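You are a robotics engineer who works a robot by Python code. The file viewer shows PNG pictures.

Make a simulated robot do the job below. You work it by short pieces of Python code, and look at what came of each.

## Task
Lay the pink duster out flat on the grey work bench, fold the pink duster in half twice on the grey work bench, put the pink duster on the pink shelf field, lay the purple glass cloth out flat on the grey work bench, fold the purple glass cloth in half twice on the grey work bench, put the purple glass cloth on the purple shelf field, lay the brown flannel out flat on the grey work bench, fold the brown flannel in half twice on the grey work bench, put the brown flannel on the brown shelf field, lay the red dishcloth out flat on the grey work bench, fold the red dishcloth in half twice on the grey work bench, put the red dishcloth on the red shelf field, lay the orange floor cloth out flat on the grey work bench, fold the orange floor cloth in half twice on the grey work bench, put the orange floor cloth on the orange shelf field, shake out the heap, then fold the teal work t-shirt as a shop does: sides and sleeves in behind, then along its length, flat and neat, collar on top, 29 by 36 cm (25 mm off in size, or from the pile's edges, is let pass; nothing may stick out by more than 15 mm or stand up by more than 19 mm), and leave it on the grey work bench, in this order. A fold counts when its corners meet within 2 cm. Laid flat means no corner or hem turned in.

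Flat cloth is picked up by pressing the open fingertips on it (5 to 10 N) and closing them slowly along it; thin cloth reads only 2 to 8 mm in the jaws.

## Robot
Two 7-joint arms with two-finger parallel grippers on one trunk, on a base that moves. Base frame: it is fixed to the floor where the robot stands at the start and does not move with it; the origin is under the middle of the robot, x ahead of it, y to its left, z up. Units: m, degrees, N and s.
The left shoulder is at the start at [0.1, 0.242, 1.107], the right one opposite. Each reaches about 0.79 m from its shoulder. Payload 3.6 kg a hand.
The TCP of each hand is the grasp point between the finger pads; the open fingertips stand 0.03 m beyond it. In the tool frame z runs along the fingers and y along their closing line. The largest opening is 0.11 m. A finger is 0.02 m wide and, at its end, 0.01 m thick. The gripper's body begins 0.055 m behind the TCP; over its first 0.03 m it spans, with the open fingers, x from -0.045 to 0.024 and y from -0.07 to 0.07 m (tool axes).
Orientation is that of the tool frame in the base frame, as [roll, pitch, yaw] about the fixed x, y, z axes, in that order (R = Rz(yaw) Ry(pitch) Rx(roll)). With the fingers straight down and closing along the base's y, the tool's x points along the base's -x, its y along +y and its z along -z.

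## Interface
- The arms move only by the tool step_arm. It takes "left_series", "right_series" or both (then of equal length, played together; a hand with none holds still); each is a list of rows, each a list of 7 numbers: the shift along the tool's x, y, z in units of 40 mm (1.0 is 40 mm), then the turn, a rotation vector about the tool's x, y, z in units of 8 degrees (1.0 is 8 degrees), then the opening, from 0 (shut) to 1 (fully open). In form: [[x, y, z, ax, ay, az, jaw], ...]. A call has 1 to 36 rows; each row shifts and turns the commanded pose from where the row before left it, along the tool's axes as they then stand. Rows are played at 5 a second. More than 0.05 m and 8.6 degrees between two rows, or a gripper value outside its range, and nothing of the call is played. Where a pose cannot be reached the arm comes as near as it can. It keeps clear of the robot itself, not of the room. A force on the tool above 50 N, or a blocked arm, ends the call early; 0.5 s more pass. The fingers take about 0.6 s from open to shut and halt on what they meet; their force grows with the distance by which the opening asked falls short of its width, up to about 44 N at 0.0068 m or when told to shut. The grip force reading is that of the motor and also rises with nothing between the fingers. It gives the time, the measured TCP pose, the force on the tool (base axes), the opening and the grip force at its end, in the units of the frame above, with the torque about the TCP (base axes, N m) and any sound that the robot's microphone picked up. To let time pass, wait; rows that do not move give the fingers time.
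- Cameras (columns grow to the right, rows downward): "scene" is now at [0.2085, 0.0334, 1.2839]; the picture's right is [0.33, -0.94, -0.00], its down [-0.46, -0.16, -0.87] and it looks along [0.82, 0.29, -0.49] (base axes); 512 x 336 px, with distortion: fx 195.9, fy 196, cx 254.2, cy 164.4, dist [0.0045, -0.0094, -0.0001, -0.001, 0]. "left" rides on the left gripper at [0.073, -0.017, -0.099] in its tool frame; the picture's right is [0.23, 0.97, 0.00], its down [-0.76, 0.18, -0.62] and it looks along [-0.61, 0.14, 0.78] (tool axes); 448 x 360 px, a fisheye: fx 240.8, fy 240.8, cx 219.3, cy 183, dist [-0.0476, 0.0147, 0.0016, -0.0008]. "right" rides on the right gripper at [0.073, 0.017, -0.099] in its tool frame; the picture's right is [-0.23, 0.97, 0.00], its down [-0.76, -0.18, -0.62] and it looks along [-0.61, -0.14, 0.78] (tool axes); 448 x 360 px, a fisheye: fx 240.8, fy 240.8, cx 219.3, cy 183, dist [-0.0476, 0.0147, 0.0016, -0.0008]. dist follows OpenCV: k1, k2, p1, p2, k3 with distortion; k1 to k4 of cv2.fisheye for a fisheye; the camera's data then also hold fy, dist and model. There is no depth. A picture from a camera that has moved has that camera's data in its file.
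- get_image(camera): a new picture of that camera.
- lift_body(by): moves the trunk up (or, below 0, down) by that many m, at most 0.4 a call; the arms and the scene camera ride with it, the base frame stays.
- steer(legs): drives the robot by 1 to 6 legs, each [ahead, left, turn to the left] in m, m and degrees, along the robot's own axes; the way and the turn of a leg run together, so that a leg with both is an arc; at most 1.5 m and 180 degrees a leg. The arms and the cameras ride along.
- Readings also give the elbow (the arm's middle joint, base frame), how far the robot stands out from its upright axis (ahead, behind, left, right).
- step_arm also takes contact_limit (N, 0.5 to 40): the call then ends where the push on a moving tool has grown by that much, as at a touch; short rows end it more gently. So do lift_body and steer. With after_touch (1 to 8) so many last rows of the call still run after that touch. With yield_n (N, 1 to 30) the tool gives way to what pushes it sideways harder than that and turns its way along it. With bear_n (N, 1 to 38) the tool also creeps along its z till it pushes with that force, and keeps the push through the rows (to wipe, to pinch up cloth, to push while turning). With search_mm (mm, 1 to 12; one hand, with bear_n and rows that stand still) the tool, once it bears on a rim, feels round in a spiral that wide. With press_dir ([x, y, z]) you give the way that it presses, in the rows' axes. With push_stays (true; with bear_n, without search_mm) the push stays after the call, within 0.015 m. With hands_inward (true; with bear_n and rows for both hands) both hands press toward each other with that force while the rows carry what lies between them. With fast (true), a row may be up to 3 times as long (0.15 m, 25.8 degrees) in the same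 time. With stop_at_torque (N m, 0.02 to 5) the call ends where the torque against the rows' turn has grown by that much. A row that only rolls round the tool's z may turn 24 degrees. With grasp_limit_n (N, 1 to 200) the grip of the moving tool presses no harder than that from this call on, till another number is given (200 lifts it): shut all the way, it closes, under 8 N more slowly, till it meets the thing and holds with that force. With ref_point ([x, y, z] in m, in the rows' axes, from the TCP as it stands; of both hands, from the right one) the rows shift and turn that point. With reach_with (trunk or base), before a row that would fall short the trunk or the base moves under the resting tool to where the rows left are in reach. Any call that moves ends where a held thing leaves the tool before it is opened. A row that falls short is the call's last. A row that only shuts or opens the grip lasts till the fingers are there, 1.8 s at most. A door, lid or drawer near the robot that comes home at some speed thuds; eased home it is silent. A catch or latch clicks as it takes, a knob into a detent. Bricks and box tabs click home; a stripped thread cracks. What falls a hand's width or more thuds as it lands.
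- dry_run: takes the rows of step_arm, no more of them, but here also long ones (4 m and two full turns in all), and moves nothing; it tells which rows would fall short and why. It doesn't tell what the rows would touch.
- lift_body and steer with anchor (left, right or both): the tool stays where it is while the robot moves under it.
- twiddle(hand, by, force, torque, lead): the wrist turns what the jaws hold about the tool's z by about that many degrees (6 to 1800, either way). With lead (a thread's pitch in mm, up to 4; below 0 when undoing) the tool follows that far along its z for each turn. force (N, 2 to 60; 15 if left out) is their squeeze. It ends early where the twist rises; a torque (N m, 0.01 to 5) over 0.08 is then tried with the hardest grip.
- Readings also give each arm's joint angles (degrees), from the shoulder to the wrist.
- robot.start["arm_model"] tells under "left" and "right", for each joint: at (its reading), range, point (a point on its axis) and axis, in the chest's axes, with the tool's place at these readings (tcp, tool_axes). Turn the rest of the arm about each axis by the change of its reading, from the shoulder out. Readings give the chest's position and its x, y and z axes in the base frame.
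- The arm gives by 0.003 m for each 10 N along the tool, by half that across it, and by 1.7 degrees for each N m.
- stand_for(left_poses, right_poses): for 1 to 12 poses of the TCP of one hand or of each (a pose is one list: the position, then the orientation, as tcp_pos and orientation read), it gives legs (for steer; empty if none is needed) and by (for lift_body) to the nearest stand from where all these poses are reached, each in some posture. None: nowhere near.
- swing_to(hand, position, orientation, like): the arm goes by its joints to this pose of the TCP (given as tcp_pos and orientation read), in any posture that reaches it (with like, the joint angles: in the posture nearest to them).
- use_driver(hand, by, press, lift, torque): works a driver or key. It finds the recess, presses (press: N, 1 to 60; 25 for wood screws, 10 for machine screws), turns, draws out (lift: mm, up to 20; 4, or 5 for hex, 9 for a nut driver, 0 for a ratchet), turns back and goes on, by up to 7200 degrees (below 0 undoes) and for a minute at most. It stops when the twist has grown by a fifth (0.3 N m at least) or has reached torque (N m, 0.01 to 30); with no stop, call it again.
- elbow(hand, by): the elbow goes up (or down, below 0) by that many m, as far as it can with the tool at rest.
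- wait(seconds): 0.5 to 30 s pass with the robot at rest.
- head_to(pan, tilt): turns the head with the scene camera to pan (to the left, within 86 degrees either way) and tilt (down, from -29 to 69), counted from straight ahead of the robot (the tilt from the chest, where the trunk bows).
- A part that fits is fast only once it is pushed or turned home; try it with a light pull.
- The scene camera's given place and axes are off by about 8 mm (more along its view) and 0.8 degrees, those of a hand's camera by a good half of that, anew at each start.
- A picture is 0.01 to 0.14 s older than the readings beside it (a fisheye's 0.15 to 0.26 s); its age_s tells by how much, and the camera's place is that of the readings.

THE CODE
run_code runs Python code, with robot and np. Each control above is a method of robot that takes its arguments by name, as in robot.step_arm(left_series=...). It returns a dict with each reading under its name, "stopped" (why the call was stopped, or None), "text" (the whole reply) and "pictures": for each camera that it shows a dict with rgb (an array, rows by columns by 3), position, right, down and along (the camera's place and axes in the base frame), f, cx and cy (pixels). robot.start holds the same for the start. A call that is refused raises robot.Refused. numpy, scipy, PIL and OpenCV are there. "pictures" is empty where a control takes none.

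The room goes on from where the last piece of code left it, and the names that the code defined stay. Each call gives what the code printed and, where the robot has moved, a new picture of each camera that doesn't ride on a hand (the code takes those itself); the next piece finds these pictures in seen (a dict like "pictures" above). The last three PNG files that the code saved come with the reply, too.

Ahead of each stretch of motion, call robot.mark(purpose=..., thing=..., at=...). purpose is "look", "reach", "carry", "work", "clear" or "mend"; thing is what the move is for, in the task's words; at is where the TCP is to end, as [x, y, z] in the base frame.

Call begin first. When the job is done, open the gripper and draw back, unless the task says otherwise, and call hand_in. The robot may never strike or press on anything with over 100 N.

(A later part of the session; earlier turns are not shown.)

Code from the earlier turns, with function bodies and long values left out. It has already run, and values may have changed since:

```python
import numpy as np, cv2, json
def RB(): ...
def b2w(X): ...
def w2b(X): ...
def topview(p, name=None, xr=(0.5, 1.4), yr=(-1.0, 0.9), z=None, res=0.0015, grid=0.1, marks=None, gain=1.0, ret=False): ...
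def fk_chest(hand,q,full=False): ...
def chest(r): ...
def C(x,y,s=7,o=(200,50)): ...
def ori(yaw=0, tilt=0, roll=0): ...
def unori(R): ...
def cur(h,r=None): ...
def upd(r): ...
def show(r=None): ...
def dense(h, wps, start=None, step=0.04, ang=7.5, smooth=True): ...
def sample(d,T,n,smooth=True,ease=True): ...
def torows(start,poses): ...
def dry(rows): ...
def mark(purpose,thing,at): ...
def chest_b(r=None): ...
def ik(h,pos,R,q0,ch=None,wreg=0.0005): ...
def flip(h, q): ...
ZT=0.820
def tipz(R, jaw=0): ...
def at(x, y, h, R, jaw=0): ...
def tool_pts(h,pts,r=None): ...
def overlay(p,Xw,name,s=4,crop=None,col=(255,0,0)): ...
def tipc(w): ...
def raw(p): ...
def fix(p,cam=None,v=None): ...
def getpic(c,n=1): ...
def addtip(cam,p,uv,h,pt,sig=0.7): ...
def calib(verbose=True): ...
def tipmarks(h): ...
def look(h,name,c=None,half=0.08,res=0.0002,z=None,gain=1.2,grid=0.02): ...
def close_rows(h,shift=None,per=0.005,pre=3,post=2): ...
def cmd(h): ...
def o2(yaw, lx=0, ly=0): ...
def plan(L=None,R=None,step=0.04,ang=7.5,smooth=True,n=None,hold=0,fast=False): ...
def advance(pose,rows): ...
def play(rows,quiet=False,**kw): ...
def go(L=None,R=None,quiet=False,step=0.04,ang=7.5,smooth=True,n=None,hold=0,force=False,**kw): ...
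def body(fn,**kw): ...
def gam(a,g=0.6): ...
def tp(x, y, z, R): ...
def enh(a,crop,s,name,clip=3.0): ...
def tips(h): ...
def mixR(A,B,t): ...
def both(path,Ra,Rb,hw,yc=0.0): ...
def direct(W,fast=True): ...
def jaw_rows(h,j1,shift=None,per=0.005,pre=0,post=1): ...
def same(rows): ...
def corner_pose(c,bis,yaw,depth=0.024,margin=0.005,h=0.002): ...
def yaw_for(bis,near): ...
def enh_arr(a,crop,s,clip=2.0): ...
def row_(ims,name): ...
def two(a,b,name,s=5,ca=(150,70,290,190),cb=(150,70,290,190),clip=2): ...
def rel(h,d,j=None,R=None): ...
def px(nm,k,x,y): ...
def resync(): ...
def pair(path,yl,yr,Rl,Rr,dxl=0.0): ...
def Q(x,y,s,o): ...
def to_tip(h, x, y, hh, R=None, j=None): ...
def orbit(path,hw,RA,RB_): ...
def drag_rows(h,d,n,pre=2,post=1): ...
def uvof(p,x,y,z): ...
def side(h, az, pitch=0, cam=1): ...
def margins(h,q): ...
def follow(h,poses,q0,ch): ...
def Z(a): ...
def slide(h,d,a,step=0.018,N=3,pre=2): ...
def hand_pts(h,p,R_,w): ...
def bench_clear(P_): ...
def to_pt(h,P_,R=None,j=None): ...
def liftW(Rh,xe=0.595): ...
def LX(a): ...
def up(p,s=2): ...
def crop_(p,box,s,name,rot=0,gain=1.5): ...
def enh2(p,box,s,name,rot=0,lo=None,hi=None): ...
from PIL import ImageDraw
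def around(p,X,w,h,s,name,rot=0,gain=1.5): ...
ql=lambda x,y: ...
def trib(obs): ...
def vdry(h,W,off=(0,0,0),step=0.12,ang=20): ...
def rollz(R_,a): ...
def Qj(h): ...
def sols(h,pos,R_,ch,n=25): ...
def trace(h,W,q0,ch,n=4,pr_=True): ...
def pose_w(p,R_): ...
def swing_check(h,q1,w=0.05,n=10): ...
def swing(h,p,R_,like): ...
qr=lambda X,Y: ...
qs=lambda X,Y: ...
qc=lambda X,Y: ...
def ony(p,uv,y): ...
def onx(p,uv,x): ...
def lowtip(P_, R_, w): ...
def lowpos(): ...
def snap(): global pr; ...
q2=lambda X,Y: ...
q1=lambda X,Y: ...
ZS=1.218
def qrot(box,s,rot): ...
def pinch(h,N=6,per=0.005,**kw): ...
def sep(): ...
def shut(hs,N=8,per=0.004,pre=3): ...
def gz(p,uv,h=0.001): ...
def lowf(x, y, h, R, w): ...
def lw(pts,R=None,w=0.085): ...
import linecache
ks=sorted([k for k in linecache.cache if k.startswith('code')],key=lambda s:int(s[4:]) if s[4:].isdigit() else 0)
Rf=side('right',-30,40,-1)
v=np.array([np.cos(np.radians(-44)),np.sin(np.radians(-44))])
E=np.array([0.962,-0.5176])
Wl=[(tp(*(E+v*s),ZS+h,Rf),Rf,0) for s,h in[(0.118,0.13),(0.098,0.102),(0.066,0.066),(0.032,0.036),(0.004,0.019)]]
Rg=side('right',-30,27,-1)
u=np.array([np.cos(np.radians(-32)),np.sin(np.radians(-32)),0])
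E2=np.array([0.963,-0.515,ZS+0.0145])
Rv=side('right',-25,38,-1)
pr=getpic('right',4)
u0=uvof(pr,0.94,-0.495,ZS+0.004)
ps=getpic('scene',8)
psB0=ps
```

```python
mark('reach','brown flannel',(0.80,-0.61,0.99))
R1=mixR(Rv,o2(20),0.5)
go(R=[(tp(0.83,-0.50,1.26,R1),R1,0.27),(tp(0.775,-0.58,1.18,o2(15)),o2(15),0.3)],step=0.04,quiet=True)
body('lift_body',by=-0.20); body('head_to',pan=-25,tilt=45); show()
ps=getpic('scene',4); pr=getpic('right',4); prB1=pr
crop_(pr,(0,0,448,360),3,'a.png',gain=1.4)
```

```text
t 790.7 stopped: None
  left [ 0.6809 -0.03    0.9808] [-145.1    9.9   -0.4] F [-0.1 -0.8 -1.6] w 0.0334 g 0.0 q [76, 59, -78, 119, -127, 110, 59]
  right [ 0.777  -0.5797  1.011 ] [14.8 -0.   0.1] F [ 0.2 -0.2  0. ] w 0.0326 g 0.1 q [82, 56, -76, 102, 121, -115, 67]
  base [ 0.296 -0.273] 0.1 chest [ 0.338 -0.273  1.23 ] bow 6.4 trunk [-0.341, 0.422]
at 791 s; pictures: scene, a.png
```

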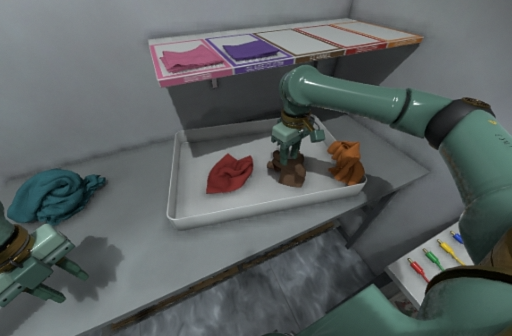

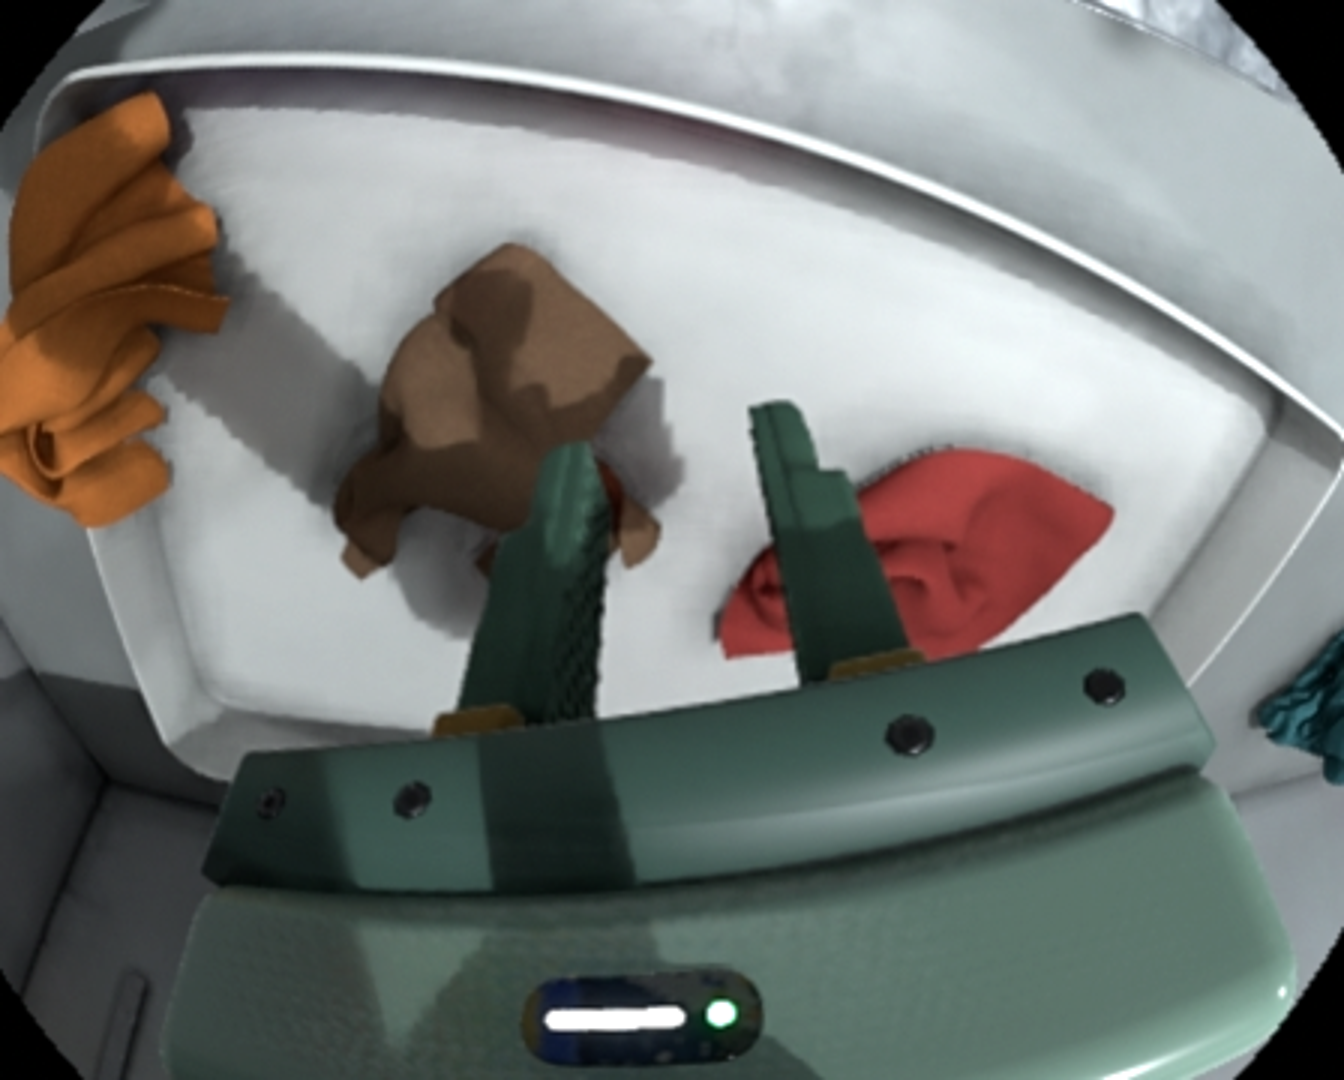

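```python
pr=getpic('right',10); prB1=pr; ps=getpic('scene',10); psB1=ps
enh_arr(pr['rgb'],(100,70,240,210),8,3).save('a.png')
row_([enh_arr(ps['rgb'],(262,142,314,194),16,3),enh_arr(psB0['rgb'],(252,205,304,257),16,3)],'b.png')
```

```text
at 791 s; pictures: a.png, b.png
```

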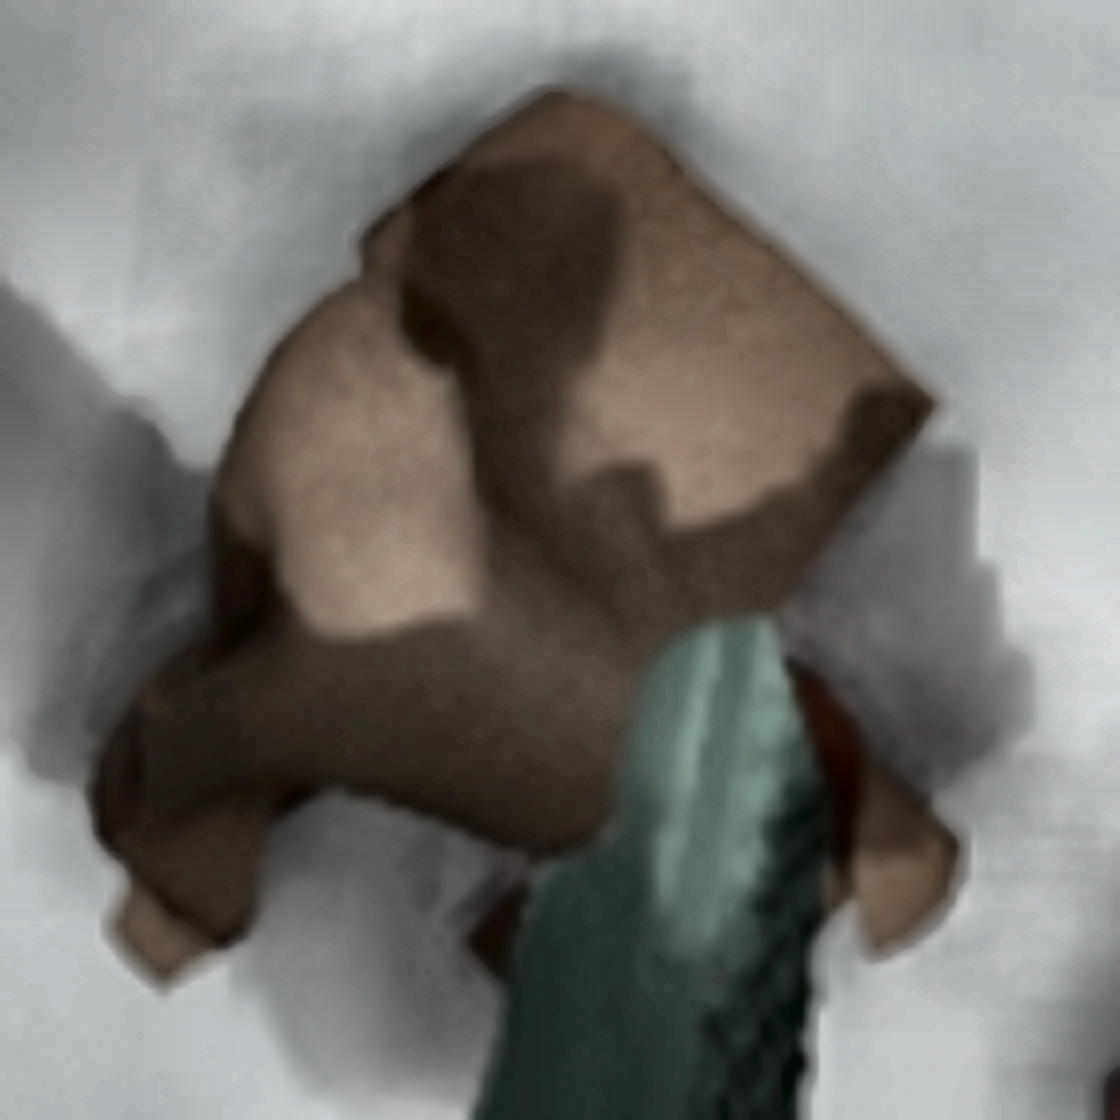

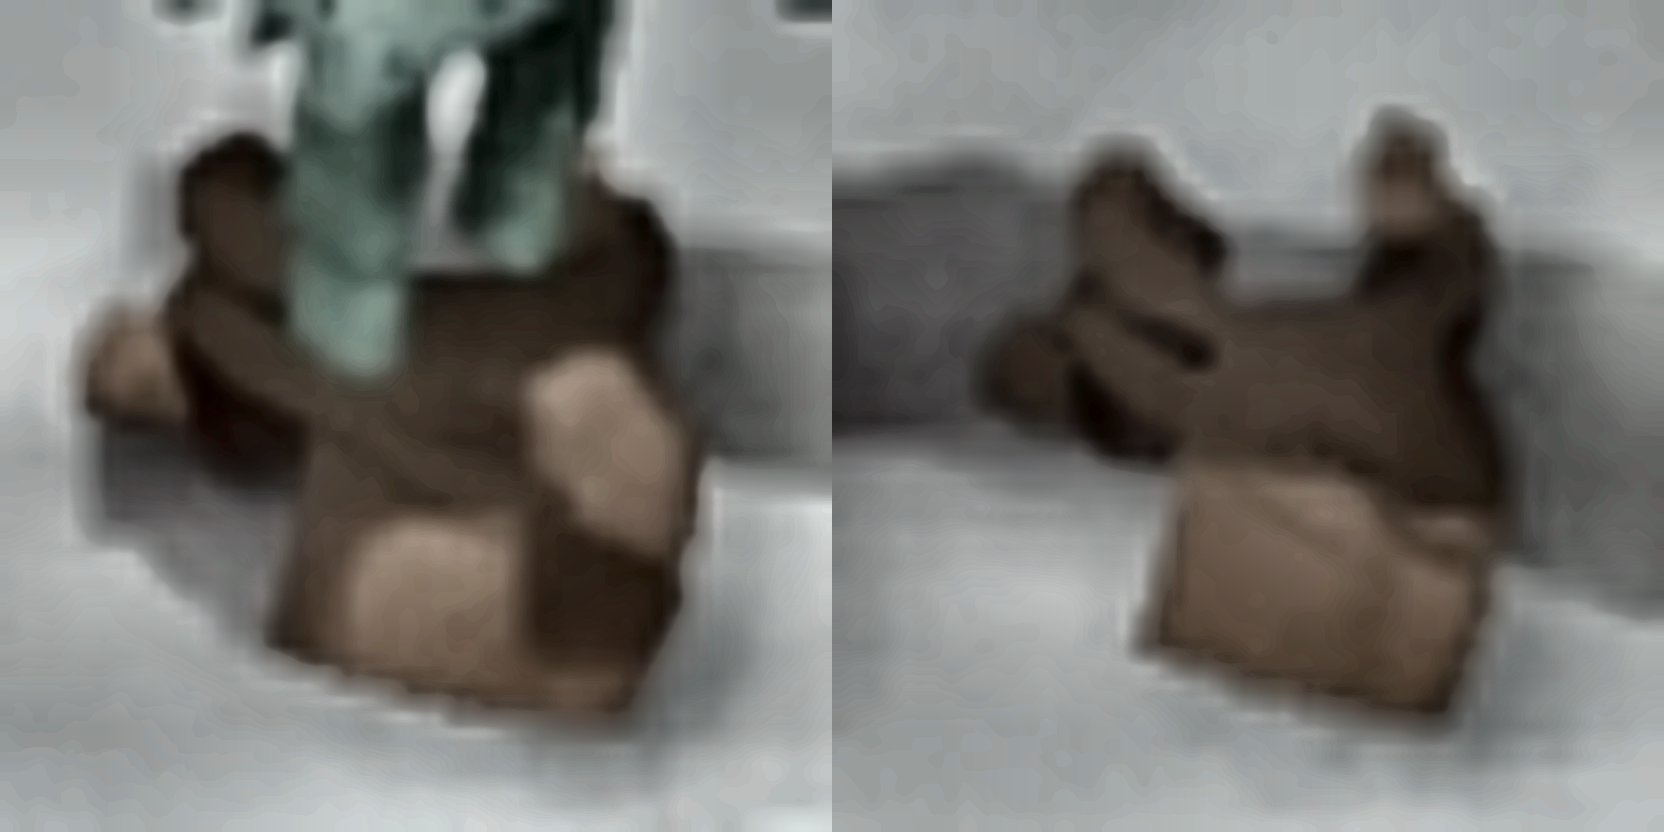

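```python
qa=lambda X,Y:(100+X/8-.5,70+Y/8-.5); qb=lambda X,Y:(262+X/16-.5,142+Y/16-.5); qc_=lambda X,Y:(252+(X-832)/16-.5,205+Y/16-.5)
print('C',trib([(prB1,qa(938,405)),(psB1,qb(268,645)),(psB0,qc_(1132,652))]), trib([(prB1,qa(938,405)),(psB1,qb(268,645))]))
print('front fold',trib([(prB1,qa(565,90)),(psB1,qb(625,715)),(psB0,qc_(1445,715))]))
print('far right',trib([(prB1,qa(165,990)),(psB0,qc_(1385,112))]))
print('left',trib([(prB1,qa(962,850)),(psB1,qb(85,400)),(psB0,qc_(980,395))]))
topview(prB1,'a.png',xr=(0.70,1.0),yr=(-0.78,-0.48),res=0.0003,grid=0.02,gain=1.5,z=ZT+0.01)
```

```text
C (array([ 0.8187, -0.5844,  0.828 ]), array([1.3, 0.4, 0.4])) (array([ 0.8176, -0.585 ,  0.83  ]), array([0.9, 0.3]))
front fold (array([ 0.7612, -0.6411,  0.8405]), array([1. , 0.2, 0.4]))
far right (array([ 0.9585, -0.7525,  0.8141]), array([1. , 0.3]))
left (array([ 0.901 , -0.5794,  0.8366]), array([1.4, 0.2, 0.5]))
at 791 s; pictures: a.png
```

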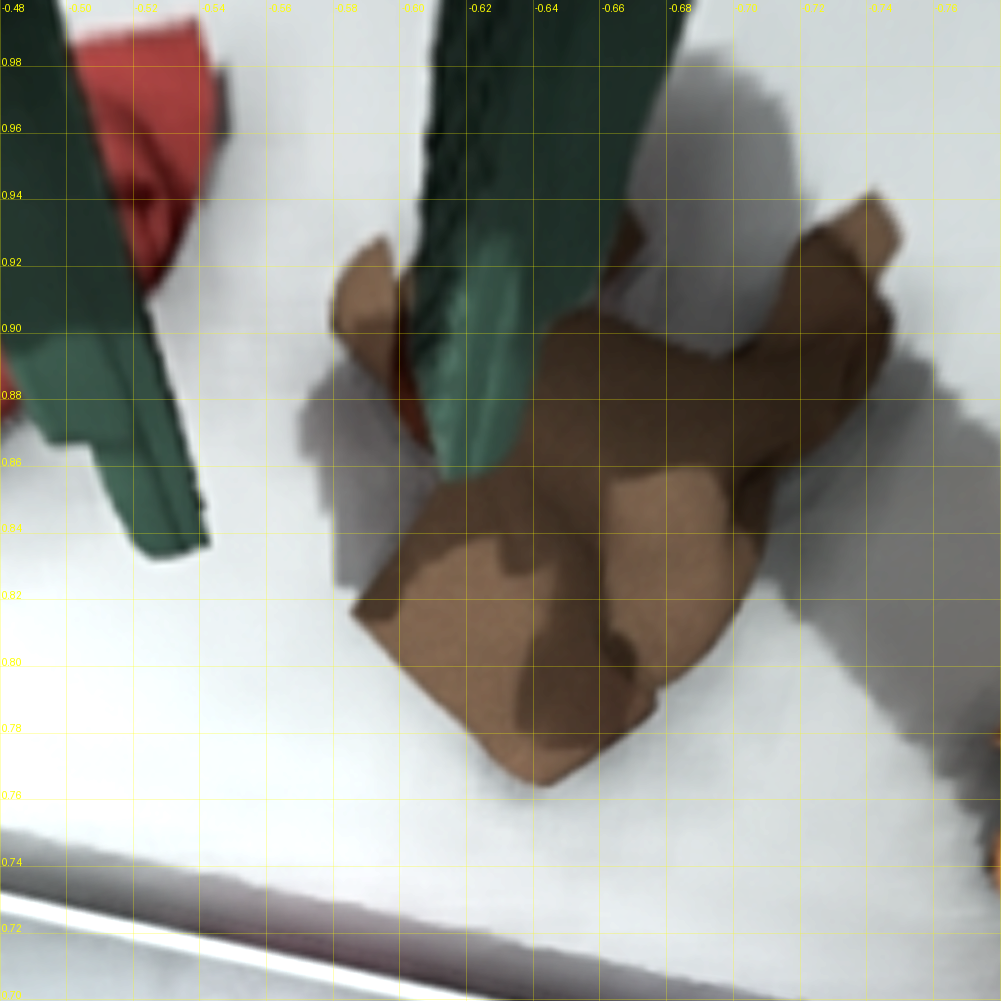

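```python
mark('reach','brown flannel',(0.87,-0.60,0.94))
go(R=[(tp(0.865,-0.60,0.915,o2(0)),o2(0),0.75)],step=0.04,hold=1)
pr=getpic('right',8); prB2=pr; ps=getpic('scene',6); psB2=ps
enh_arr(pr['rgb'],(40,0,320,240),5,3).save('a.png')
enh_arr(ps['rgb'],(255,137,319,194),14,3).save('b.png')
```

```text
t 792.0 stopped: None
  left [ 0.6811 -0.03    0.9806] [-145.1    9.9   -0.4] F [-0.5 -0.5 -0.4] w 0.0334 g 0.0 q [76, 59, -78, 119, -127, 110, 59]
  right [ 0.8623 -0.5984  0.9447] [ 0.2 -0.2 -0.2] F [-0.   0.3  0.1] w 0.083 g 0.1 q [78, 43, -75, 72, 110, -106, 61]
  base [ 0.296 -0.273] 0.1 chest [ 0.339 -0.273  1.23 ] bow 6.4 trunk [-0.341, 0.422]
at 792 s; pictures: scene, a.png, b.png
```

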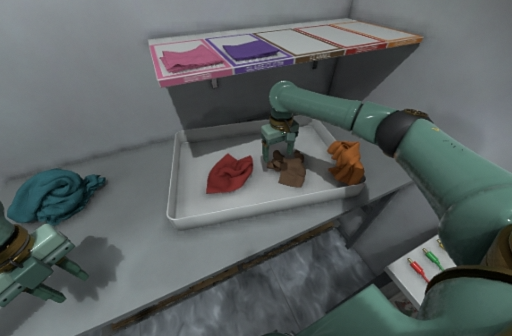

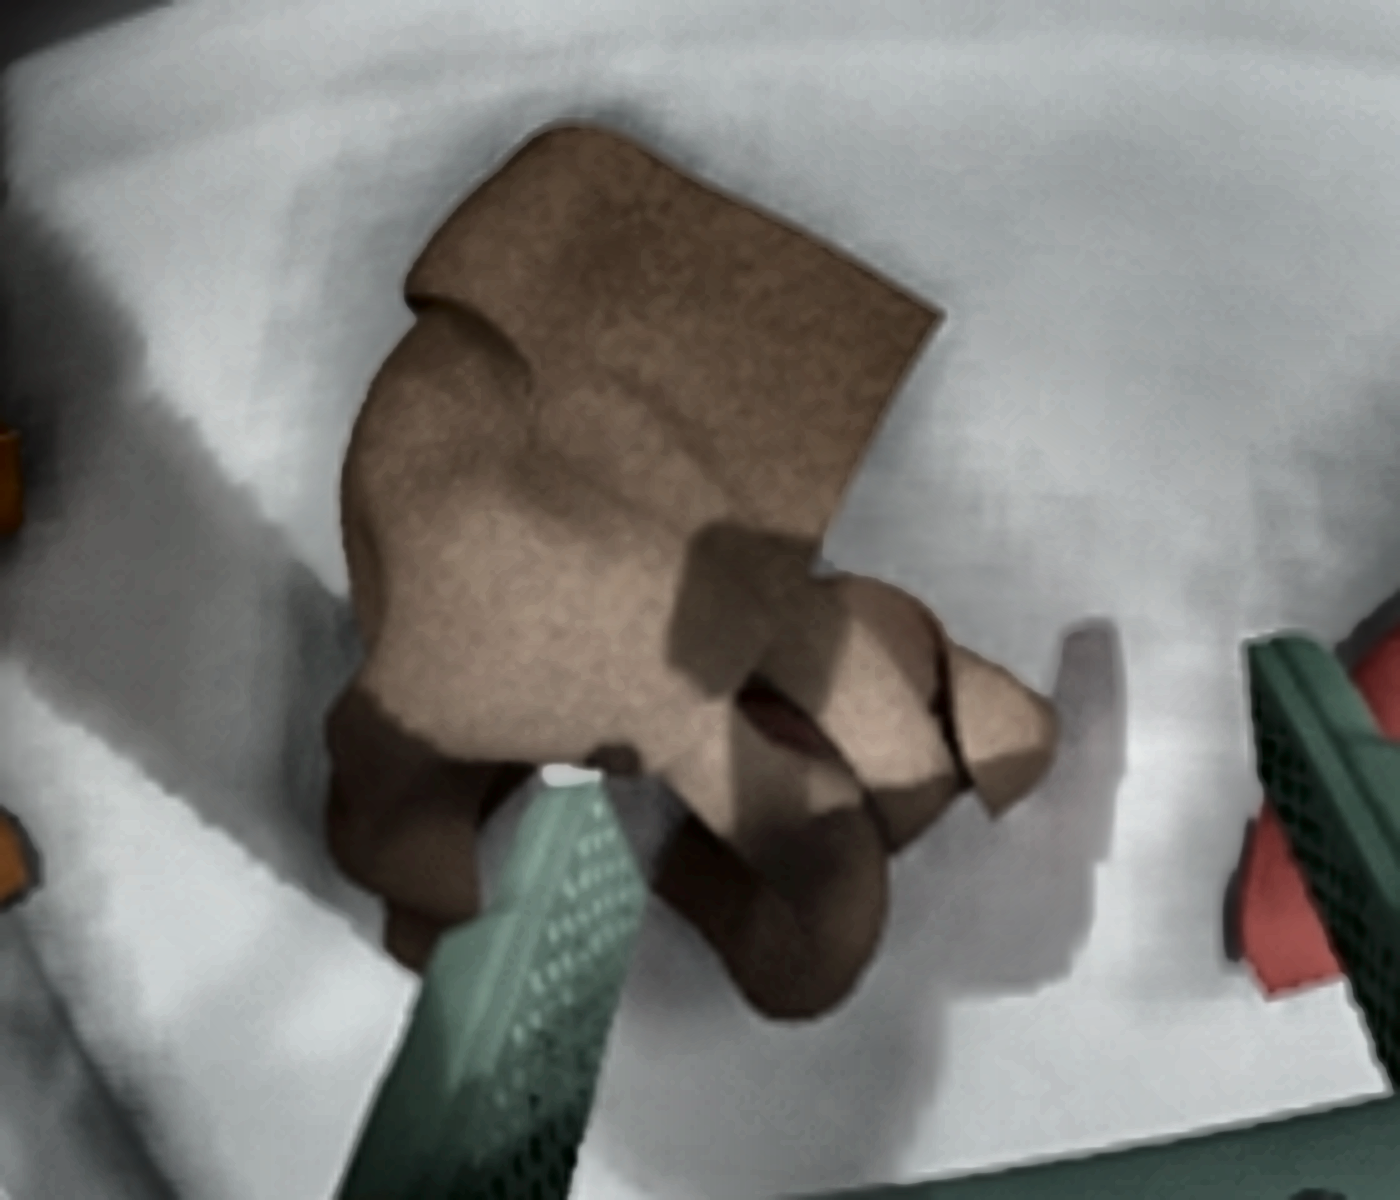

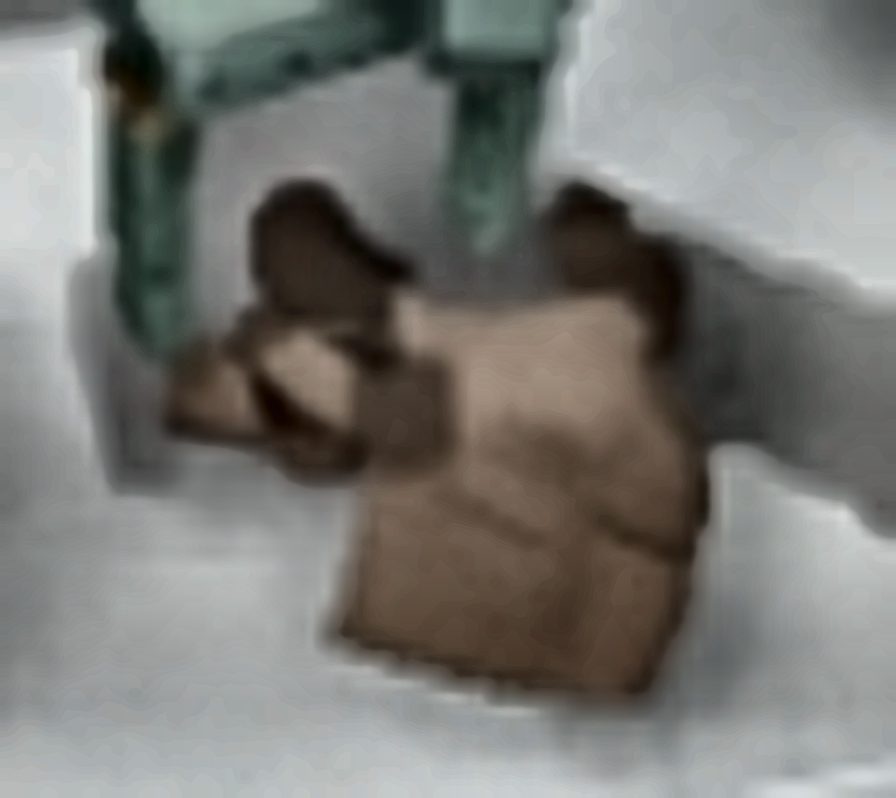

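```python
qd=lambda X,Y:(40+X/5-.5,Y/5-.5); qe=lambda X,Y:(255+X/14-.5,137+Y/14-.5)
print('C',trib([(prB1,qa(938,405)),(prB2,qd(946,316))]),trib([(prB1,qa(938,405)),(prB2,qd(946,316)),(psB2,qe(328,640))]))
print('tip2',trib([(prB1,qa(880,960)),(prB2,qd(996,820))]))
print('bend2',trib([(prB1,qa(962,850)),(prB2,qd(1056,720))]))
print('notch',trib([(prB1,qa(362,250)),(prB2,qd(406,293))]))
print('front',trib([(prB1,qa(565,90)),(prB2,qd(575,122))]))
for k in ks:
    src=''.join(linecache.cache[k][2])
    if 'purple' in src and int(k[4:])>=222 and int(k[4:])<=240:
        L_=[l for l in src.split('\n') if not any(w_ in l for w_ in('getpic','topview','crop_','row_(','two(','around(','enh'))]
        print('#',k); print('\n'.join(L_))
```

```text
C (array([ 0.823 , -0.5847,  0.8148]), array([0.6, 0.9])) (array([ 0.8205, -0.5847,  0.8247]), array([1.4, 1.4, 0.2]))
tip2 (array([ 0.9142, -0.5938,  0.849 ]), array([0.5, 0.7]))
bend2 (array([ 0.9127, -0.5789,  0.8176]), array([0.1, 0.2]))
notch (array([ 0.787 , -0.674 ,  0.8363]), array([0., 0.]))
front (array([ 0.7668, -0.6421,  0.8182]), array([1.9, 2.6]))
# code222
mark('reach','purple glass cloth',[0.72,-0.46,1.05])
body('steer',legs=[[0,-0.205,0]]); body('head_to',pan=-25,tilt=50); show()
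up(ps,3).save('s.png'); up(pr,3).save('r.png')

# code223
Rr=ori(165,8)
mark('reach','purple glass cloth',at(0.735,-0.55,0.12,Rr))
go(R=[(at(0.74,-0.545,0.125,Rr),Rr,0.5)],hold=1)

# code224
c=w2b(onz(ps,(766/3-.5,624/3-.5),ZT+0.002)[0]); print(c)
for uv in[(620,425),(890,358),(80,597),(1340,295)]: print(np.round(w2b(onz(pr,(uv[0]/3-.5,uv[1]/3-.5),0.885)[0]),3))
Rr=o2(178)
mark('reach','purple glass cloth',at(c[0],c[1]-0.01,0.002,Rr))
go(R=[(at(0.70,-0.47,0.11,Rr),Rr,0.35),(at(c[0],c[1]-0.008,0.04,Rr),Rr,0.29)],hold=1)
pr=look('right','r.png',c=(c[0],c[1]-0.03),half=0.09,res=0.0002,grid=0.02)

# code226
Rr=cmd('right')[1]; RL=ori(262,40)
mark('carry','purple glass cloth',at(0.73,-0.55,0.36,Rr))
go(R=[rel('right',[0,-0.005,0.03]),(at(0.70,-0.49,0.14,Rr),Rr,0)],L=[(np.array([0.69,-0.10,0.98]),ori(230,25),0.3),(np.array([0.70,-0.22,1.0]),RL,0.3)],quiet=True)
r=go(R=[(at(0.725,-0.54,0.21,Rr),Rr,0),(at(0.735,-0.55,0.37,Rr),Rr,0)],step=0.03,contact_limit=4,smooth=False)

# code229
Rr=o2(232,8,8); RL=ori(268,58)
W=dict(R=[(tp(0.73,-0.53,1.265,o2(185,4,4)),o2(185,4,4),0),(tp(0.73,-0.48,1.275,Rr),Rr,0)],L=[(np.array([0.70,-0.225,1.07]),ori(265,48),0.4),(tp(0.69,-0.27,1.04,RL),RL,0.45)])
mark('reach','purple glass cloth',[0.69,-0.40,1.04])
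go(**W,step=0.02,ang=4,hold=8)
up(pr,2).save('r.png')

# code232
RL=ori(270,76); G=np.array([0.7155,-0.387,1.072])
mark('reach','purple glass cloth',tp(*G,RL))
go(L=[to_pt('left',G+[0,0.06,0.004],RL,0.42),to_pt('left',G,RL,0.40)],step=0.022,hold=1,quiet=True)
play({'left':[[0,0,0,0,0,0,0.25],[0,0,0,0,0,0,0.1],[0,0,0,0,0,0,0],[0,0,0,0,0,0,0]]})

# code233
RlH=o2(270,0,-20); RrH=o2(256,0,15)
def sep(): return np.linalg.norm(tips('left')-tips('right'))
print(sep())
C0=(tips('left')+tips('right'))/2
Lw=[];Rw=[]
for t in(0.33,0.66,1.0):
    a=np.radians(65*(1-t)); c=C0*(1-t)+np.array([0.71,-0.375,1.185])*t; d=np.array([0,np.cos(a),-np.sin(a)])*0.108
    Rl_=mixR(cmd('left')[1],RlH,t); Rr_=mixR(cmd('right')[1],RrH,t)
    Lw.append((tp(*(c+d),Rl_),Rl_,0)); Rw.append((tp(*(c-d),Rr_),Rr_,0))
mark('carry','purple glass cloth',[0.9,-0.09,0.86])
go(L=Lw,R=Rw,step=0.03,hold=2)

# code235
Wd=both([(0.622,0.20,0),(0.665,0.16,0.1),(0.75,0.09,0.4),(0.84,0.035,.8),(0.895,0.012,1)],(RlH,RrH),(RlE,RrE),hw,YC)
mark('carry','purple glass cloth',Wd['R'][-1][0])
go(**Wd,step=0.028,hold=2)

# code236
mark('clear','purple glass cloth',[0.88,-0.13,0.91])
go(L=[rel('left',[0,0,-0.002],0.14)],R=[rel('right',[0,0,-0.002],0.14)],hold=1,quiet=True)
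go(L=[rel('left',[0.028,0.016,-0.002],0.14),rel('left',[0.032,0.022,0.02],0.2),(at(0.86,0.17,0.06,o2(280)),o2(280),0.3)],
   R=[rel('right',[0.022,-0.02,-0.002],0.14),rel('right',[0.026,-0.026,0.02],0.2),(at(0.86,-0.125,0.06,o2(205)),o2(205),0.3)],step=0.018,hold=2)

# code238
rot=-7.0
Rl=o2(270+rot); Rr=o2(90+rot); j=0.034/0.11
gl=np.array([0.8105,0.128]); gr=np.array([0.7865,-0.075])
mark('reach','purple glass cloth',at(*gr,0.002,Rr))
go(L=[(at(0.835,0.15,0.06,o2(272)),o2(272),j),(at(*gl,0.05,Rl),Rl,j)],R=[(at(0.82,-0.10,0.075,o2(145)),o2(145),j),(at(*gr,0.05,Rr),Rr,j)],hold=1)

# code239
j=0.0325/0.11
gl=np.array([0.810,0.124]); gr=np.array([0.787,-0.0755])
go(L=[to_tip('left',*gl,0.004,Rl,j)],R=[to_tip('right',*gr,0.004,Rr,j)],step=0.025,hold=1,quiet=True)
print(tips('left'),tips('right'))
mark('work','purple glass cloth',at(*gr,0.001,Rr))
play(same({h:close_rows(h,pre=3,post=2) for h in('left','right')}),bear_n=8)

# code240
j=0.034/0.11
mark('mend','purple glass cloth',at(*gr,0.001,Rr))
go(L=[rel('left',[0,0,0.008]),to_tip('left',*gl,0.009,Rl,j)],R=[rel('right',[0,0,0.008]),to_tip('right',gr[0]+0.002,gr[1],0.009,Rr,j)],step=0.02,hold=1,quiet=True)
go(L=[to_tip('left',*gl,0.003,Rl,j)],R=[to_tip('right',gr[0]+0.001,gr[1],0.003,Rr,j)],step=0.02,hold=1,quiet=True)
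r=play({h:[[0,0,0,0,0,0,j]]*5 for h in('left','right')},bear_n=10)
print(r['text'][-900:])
at 792 s; pictures: none, as the robot has not moved
```

```python
ims=[]
for p,hs,s in((prB1,25,12),(prB2,30,10),(psB2,12,25),(psB1,12,25)):
    c=uvof(p,0.905,-0.592,0.835); box=(int(c[0])-hs,int(c[1])-hs,int(c[0])+hs,int(c[1])+hs)
    im=enh_arr(p['rgb'],box,s,3); d=ImageDraw.Draw(im); print(box,s,w2b(p['position']).round(3))
    for X,col in(((0.9142,-0.5938,0.849),(255,255,0)),((0.922,-0.592,0.835),(0,255,0)),((0.905,-0.579,0.83),(0,255,255))):
        u=uvof(p,*X); cc=((u[0]+.5-box[0])*s,(u[1]+.5-box[1])*s); d.ellipse([cc[0]-3,cc[1]-3,cc[0]+3,cc[1]+3],outline=col)
    ims.append(im)
row_(ims[:2],'a.png'); row_(ims[2:],'b.png')
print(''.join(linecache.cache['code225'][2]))
```

```text
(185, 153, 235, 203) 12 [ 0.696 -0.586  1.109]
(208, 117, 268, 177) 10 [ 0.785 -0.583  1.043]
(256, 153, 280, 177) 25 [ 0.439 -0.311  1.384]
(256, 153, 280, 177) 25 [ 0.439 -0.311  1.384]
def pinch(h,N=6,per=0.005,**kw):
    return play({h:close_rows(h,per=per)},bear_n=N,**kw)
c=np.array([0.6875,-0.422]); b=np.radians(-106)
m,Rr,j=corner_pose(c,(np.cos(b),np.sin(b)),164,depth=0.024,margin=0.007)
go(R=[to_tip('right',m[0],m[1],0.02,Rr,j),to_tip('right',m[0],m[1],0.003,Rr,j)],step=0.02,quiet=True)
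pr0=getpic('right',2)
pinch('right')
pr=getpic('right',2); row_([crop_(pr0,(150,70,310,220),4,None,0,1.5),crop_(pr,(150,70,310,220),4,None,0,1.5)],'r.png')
at 792 s; pictures: a.png, b.png
```

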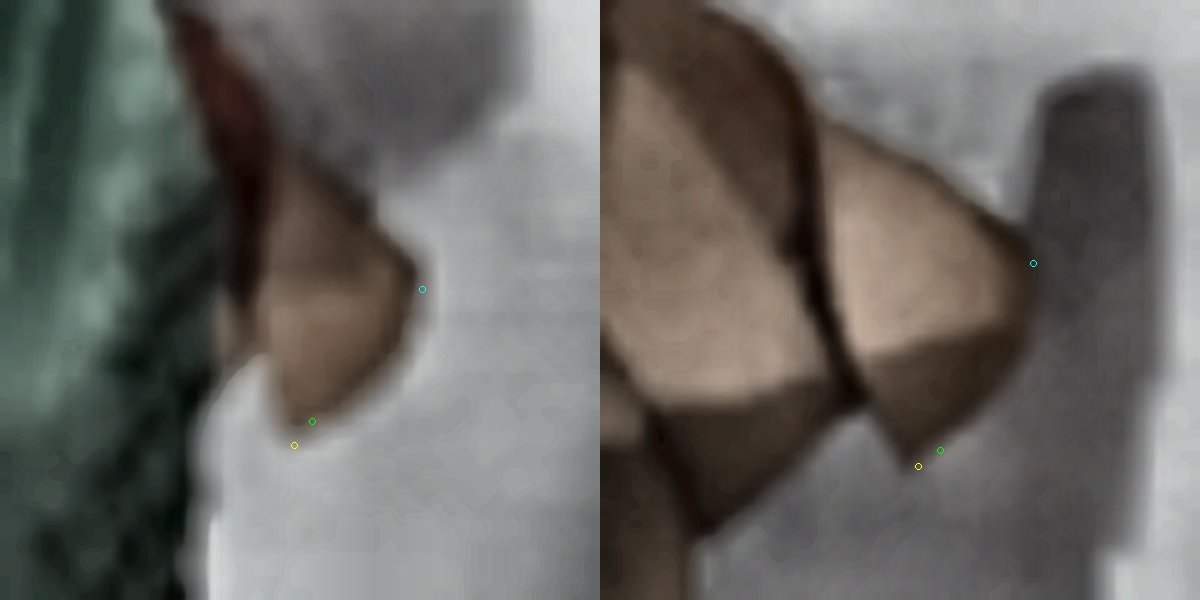

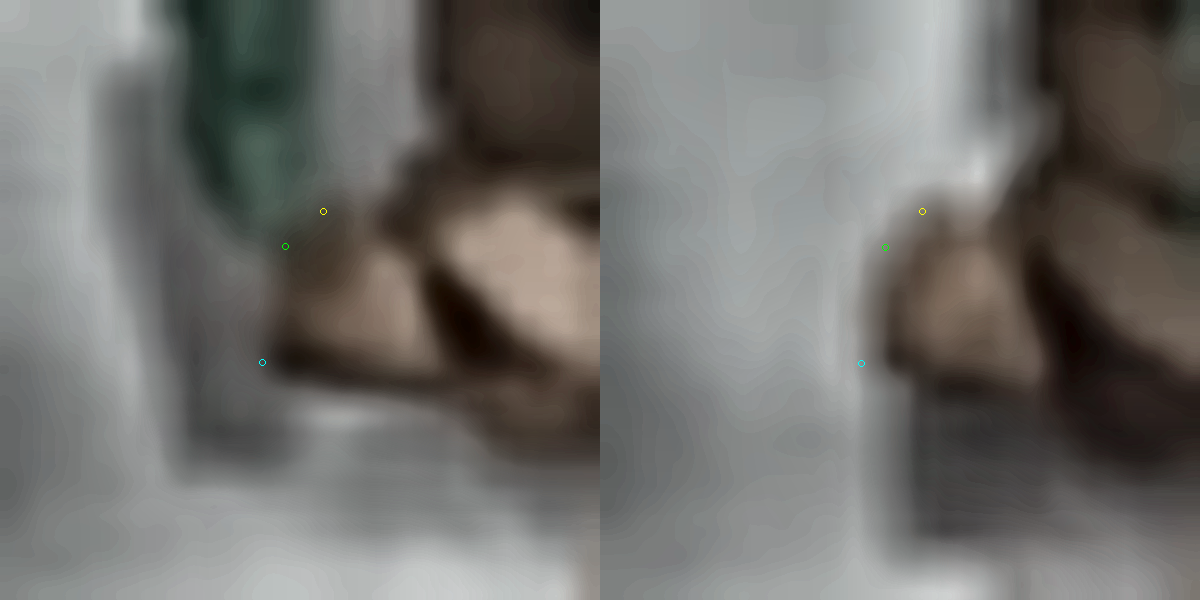

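```python
qf=lambda X,Y:(208+(X-600)/10-.5,117+Y/10-.5); qg=lambda X,Y:(256+X/25-.5,153+Y/25-.5)
print('tip',trib([(prB2,qf(907,474)),(psB2,qg(325,195)),(prB1,(185+292/12-.5,153+440/12-.5))]))
print('neigh',trib([(prB2,qf(868,402)),(psB2,qg(385,215))]),trib([(prB2,qf(868,402)),(psB2,qg(420,260))]))
print('bend',trib([(prB2,qf(1040,262)),(psB2,qg(268,365))]))
print('base2',trib([(prB2,qf(822,118)),(psB2,qg(470,395))]))
topview(prB2,'a.png',xr=(0.86,0.97),yr=(-0.66,-0.55),res=0.00013,grid=0.01,gain=1.7,z=0.847)
```

```text
tip (array([ 0.9135, -0.5944,  0.8511]), array([0.6, 0.4, 1. ]))
neigh (array([ 0.8994, -0.5963,  0.8599]), array([0.3, 0.1])) (array([ 0.8975, -0.5982,  0.8553]), array([4.5, 1.1]))
bend (array([ 0.9033, -0.5786,  0.8318]), array([0.6, 0.1]))
base2 (array([ 0.8761, -0.5969,  0.8438]), array([2.5, 0.6]))
at 792 s; pictures: a.png
```

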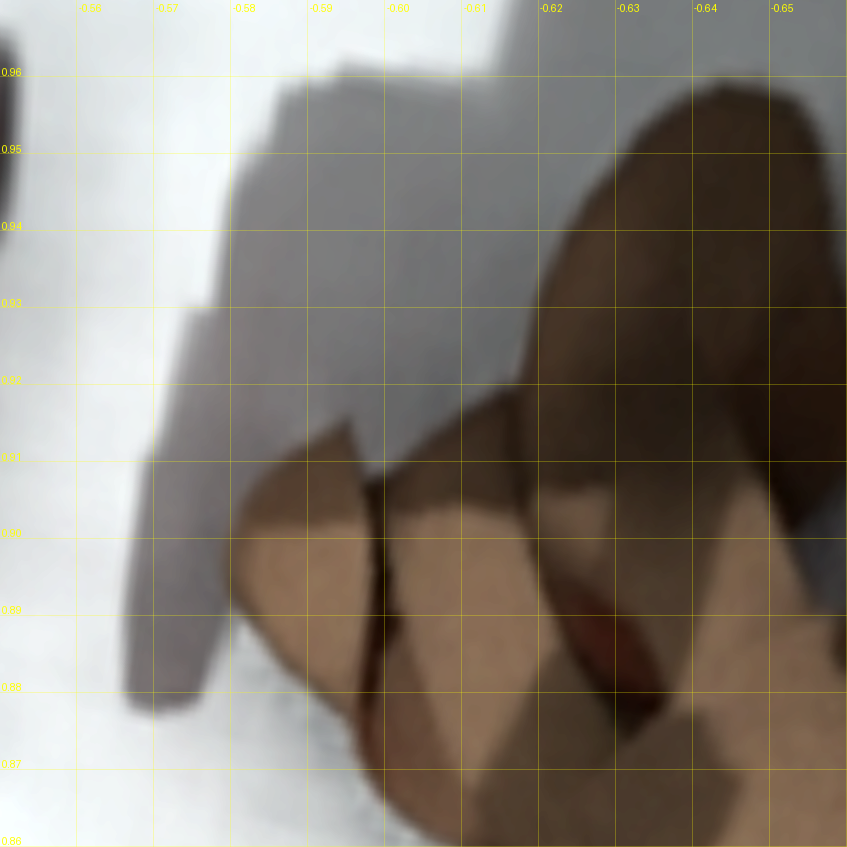

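```python
Rr=o2(45); j=0.036/0.11; m=np.array([0.9075,-0.588])
mark('reach','brown flannel',at(*m,0.008,Rr))
go(R=[(at(0.895,-0.59,0.07,o2(30)),o2(30),0.45),(at(*m,0.045,Rr),Rr,j)],step=0.03,hold=1)
pr=getpic('right',6); prB3=pr
im=enh_arr(pr['rgb'],(140,60,310,220),6,3); im.save('a.png')
topview(pr,'b.png',xr=(0.86,0.97),yr=(-0.65,-0.54),res=0.00013,grid=0.01,gain=1.7,z=0.849,marks=tipmarks('right'))
```

```text
t 794.0 stopped: None
  left [ 0.6809 -0.03    0.9807] [-145.1    9.9   -0.4] F [-0.2  1.1  0.5] w 0.0334 g 0.0 q [76, 59, -78, 119, -127, 110, 59]
  right [ 0.9054 -0.5895  0.8956] [45.3 -0.3  0.1] F [ 0.7 -0.3  0.3] w 0.0361 g 0.1 q [74, 29, -70, 49, 101, -101, 3]
  base [ 0.296 -0.273] 0.1 chest [ 0.339 -0.273  1.23 ] bow 6.4 trunk [-0.341, 0.422]
at 794 s; pictures: scene, a.png, b.png
```

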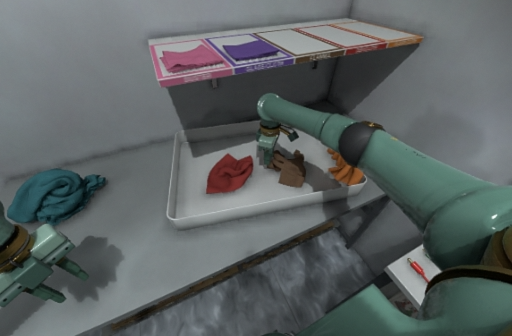

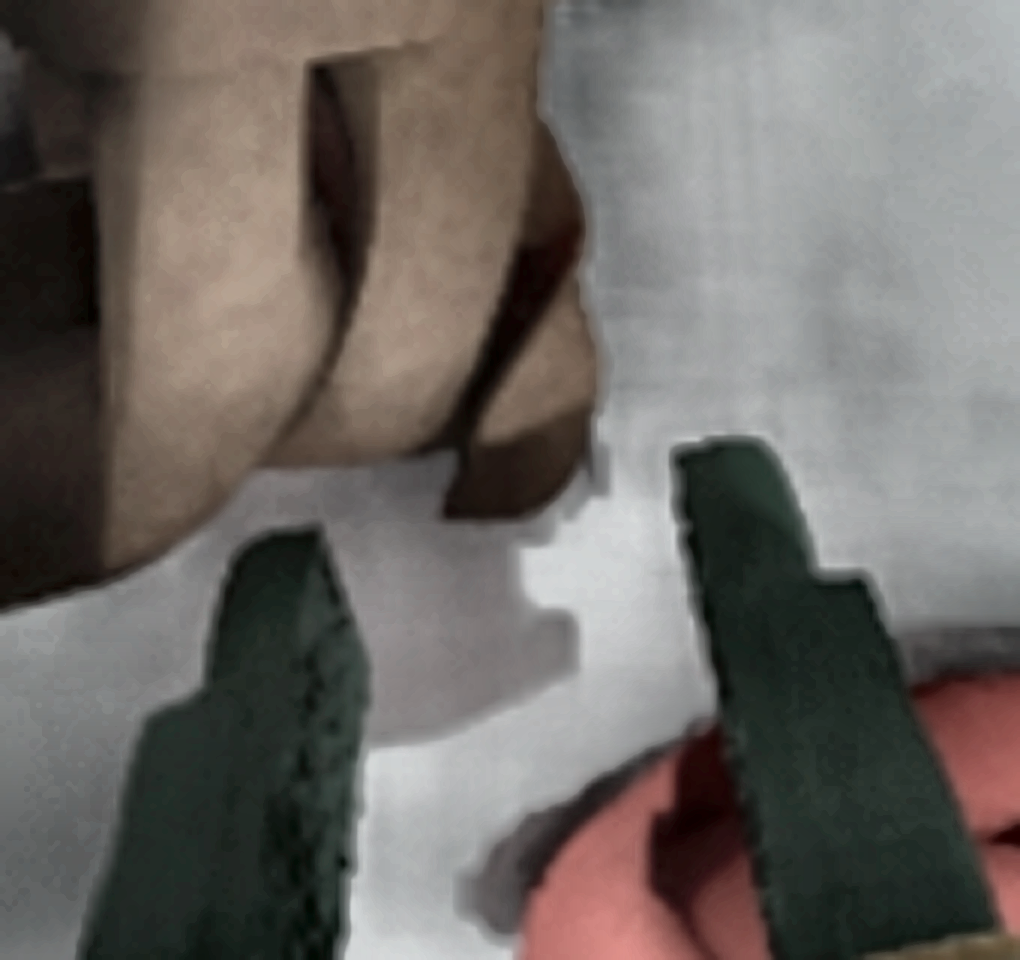

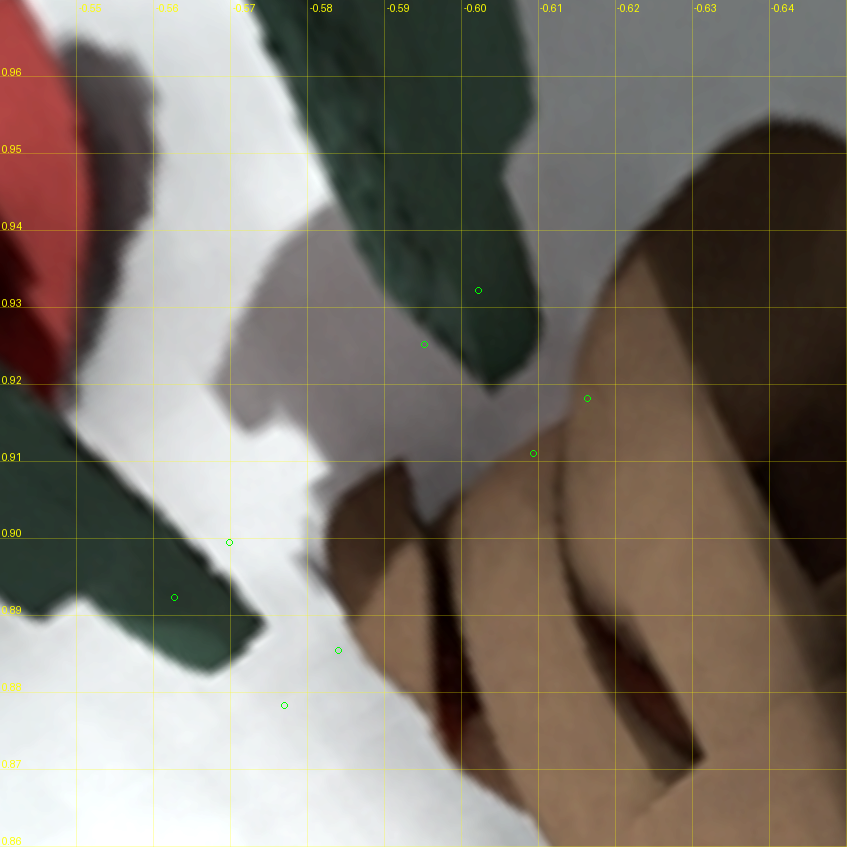

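```python
qh=lambda X,Y:(140+X/6-.5,60+Y/6-.5)
T,e=trib([(prB2,qf(907,474)),(prB3,qh(443,519))]); print(T,e, trib([(prB2,qf(907,474)),(prB3,qh(443,519)),(psB2,qg(325,195))]))
m=np.array([0.9065,-0.586])
r=go(R=[to_tip('right',*m,0.025,Rr,j),to_tip('right',*m,0.008,Rr,j)],step=0.012,hold=1,contact_limit=4)
pr=getpic('right',4); enh_arr(pr['rgb'],(140,60,310,220),6,3).save('a.png')
```

```text
[ 0.9056 -0.5947  0.861 ] [1.2 1.6] (array([ 0.9097, -0.5934,  0.8554]), array([1.5, 3.2, 0.5]))
t 795.9 stopped: None
  left [ 0.681  -0.0299  0.9806] [-145.1    9.9   -0.4] F [ 0.4 -0.2  0.5] w 0.0334 g 0.1 q [76, 59, -78, 119, -127, 110, 59]
  right [ 0.9067 -0.5866  0.8594] [45.2 -0.3  0.1] F [-0.4 -0.3  1.3] w 0.0361 g 0.1 q [72, 25, -70, 41, 97, -95, -3]
  base [ 0.296 -0.273] 0.1 chest [ 0.339 -0.273  1.23 ] bow 6.4 trunk [-0.341, 0.422]
at 796 s; pictures: scene, a.png
```

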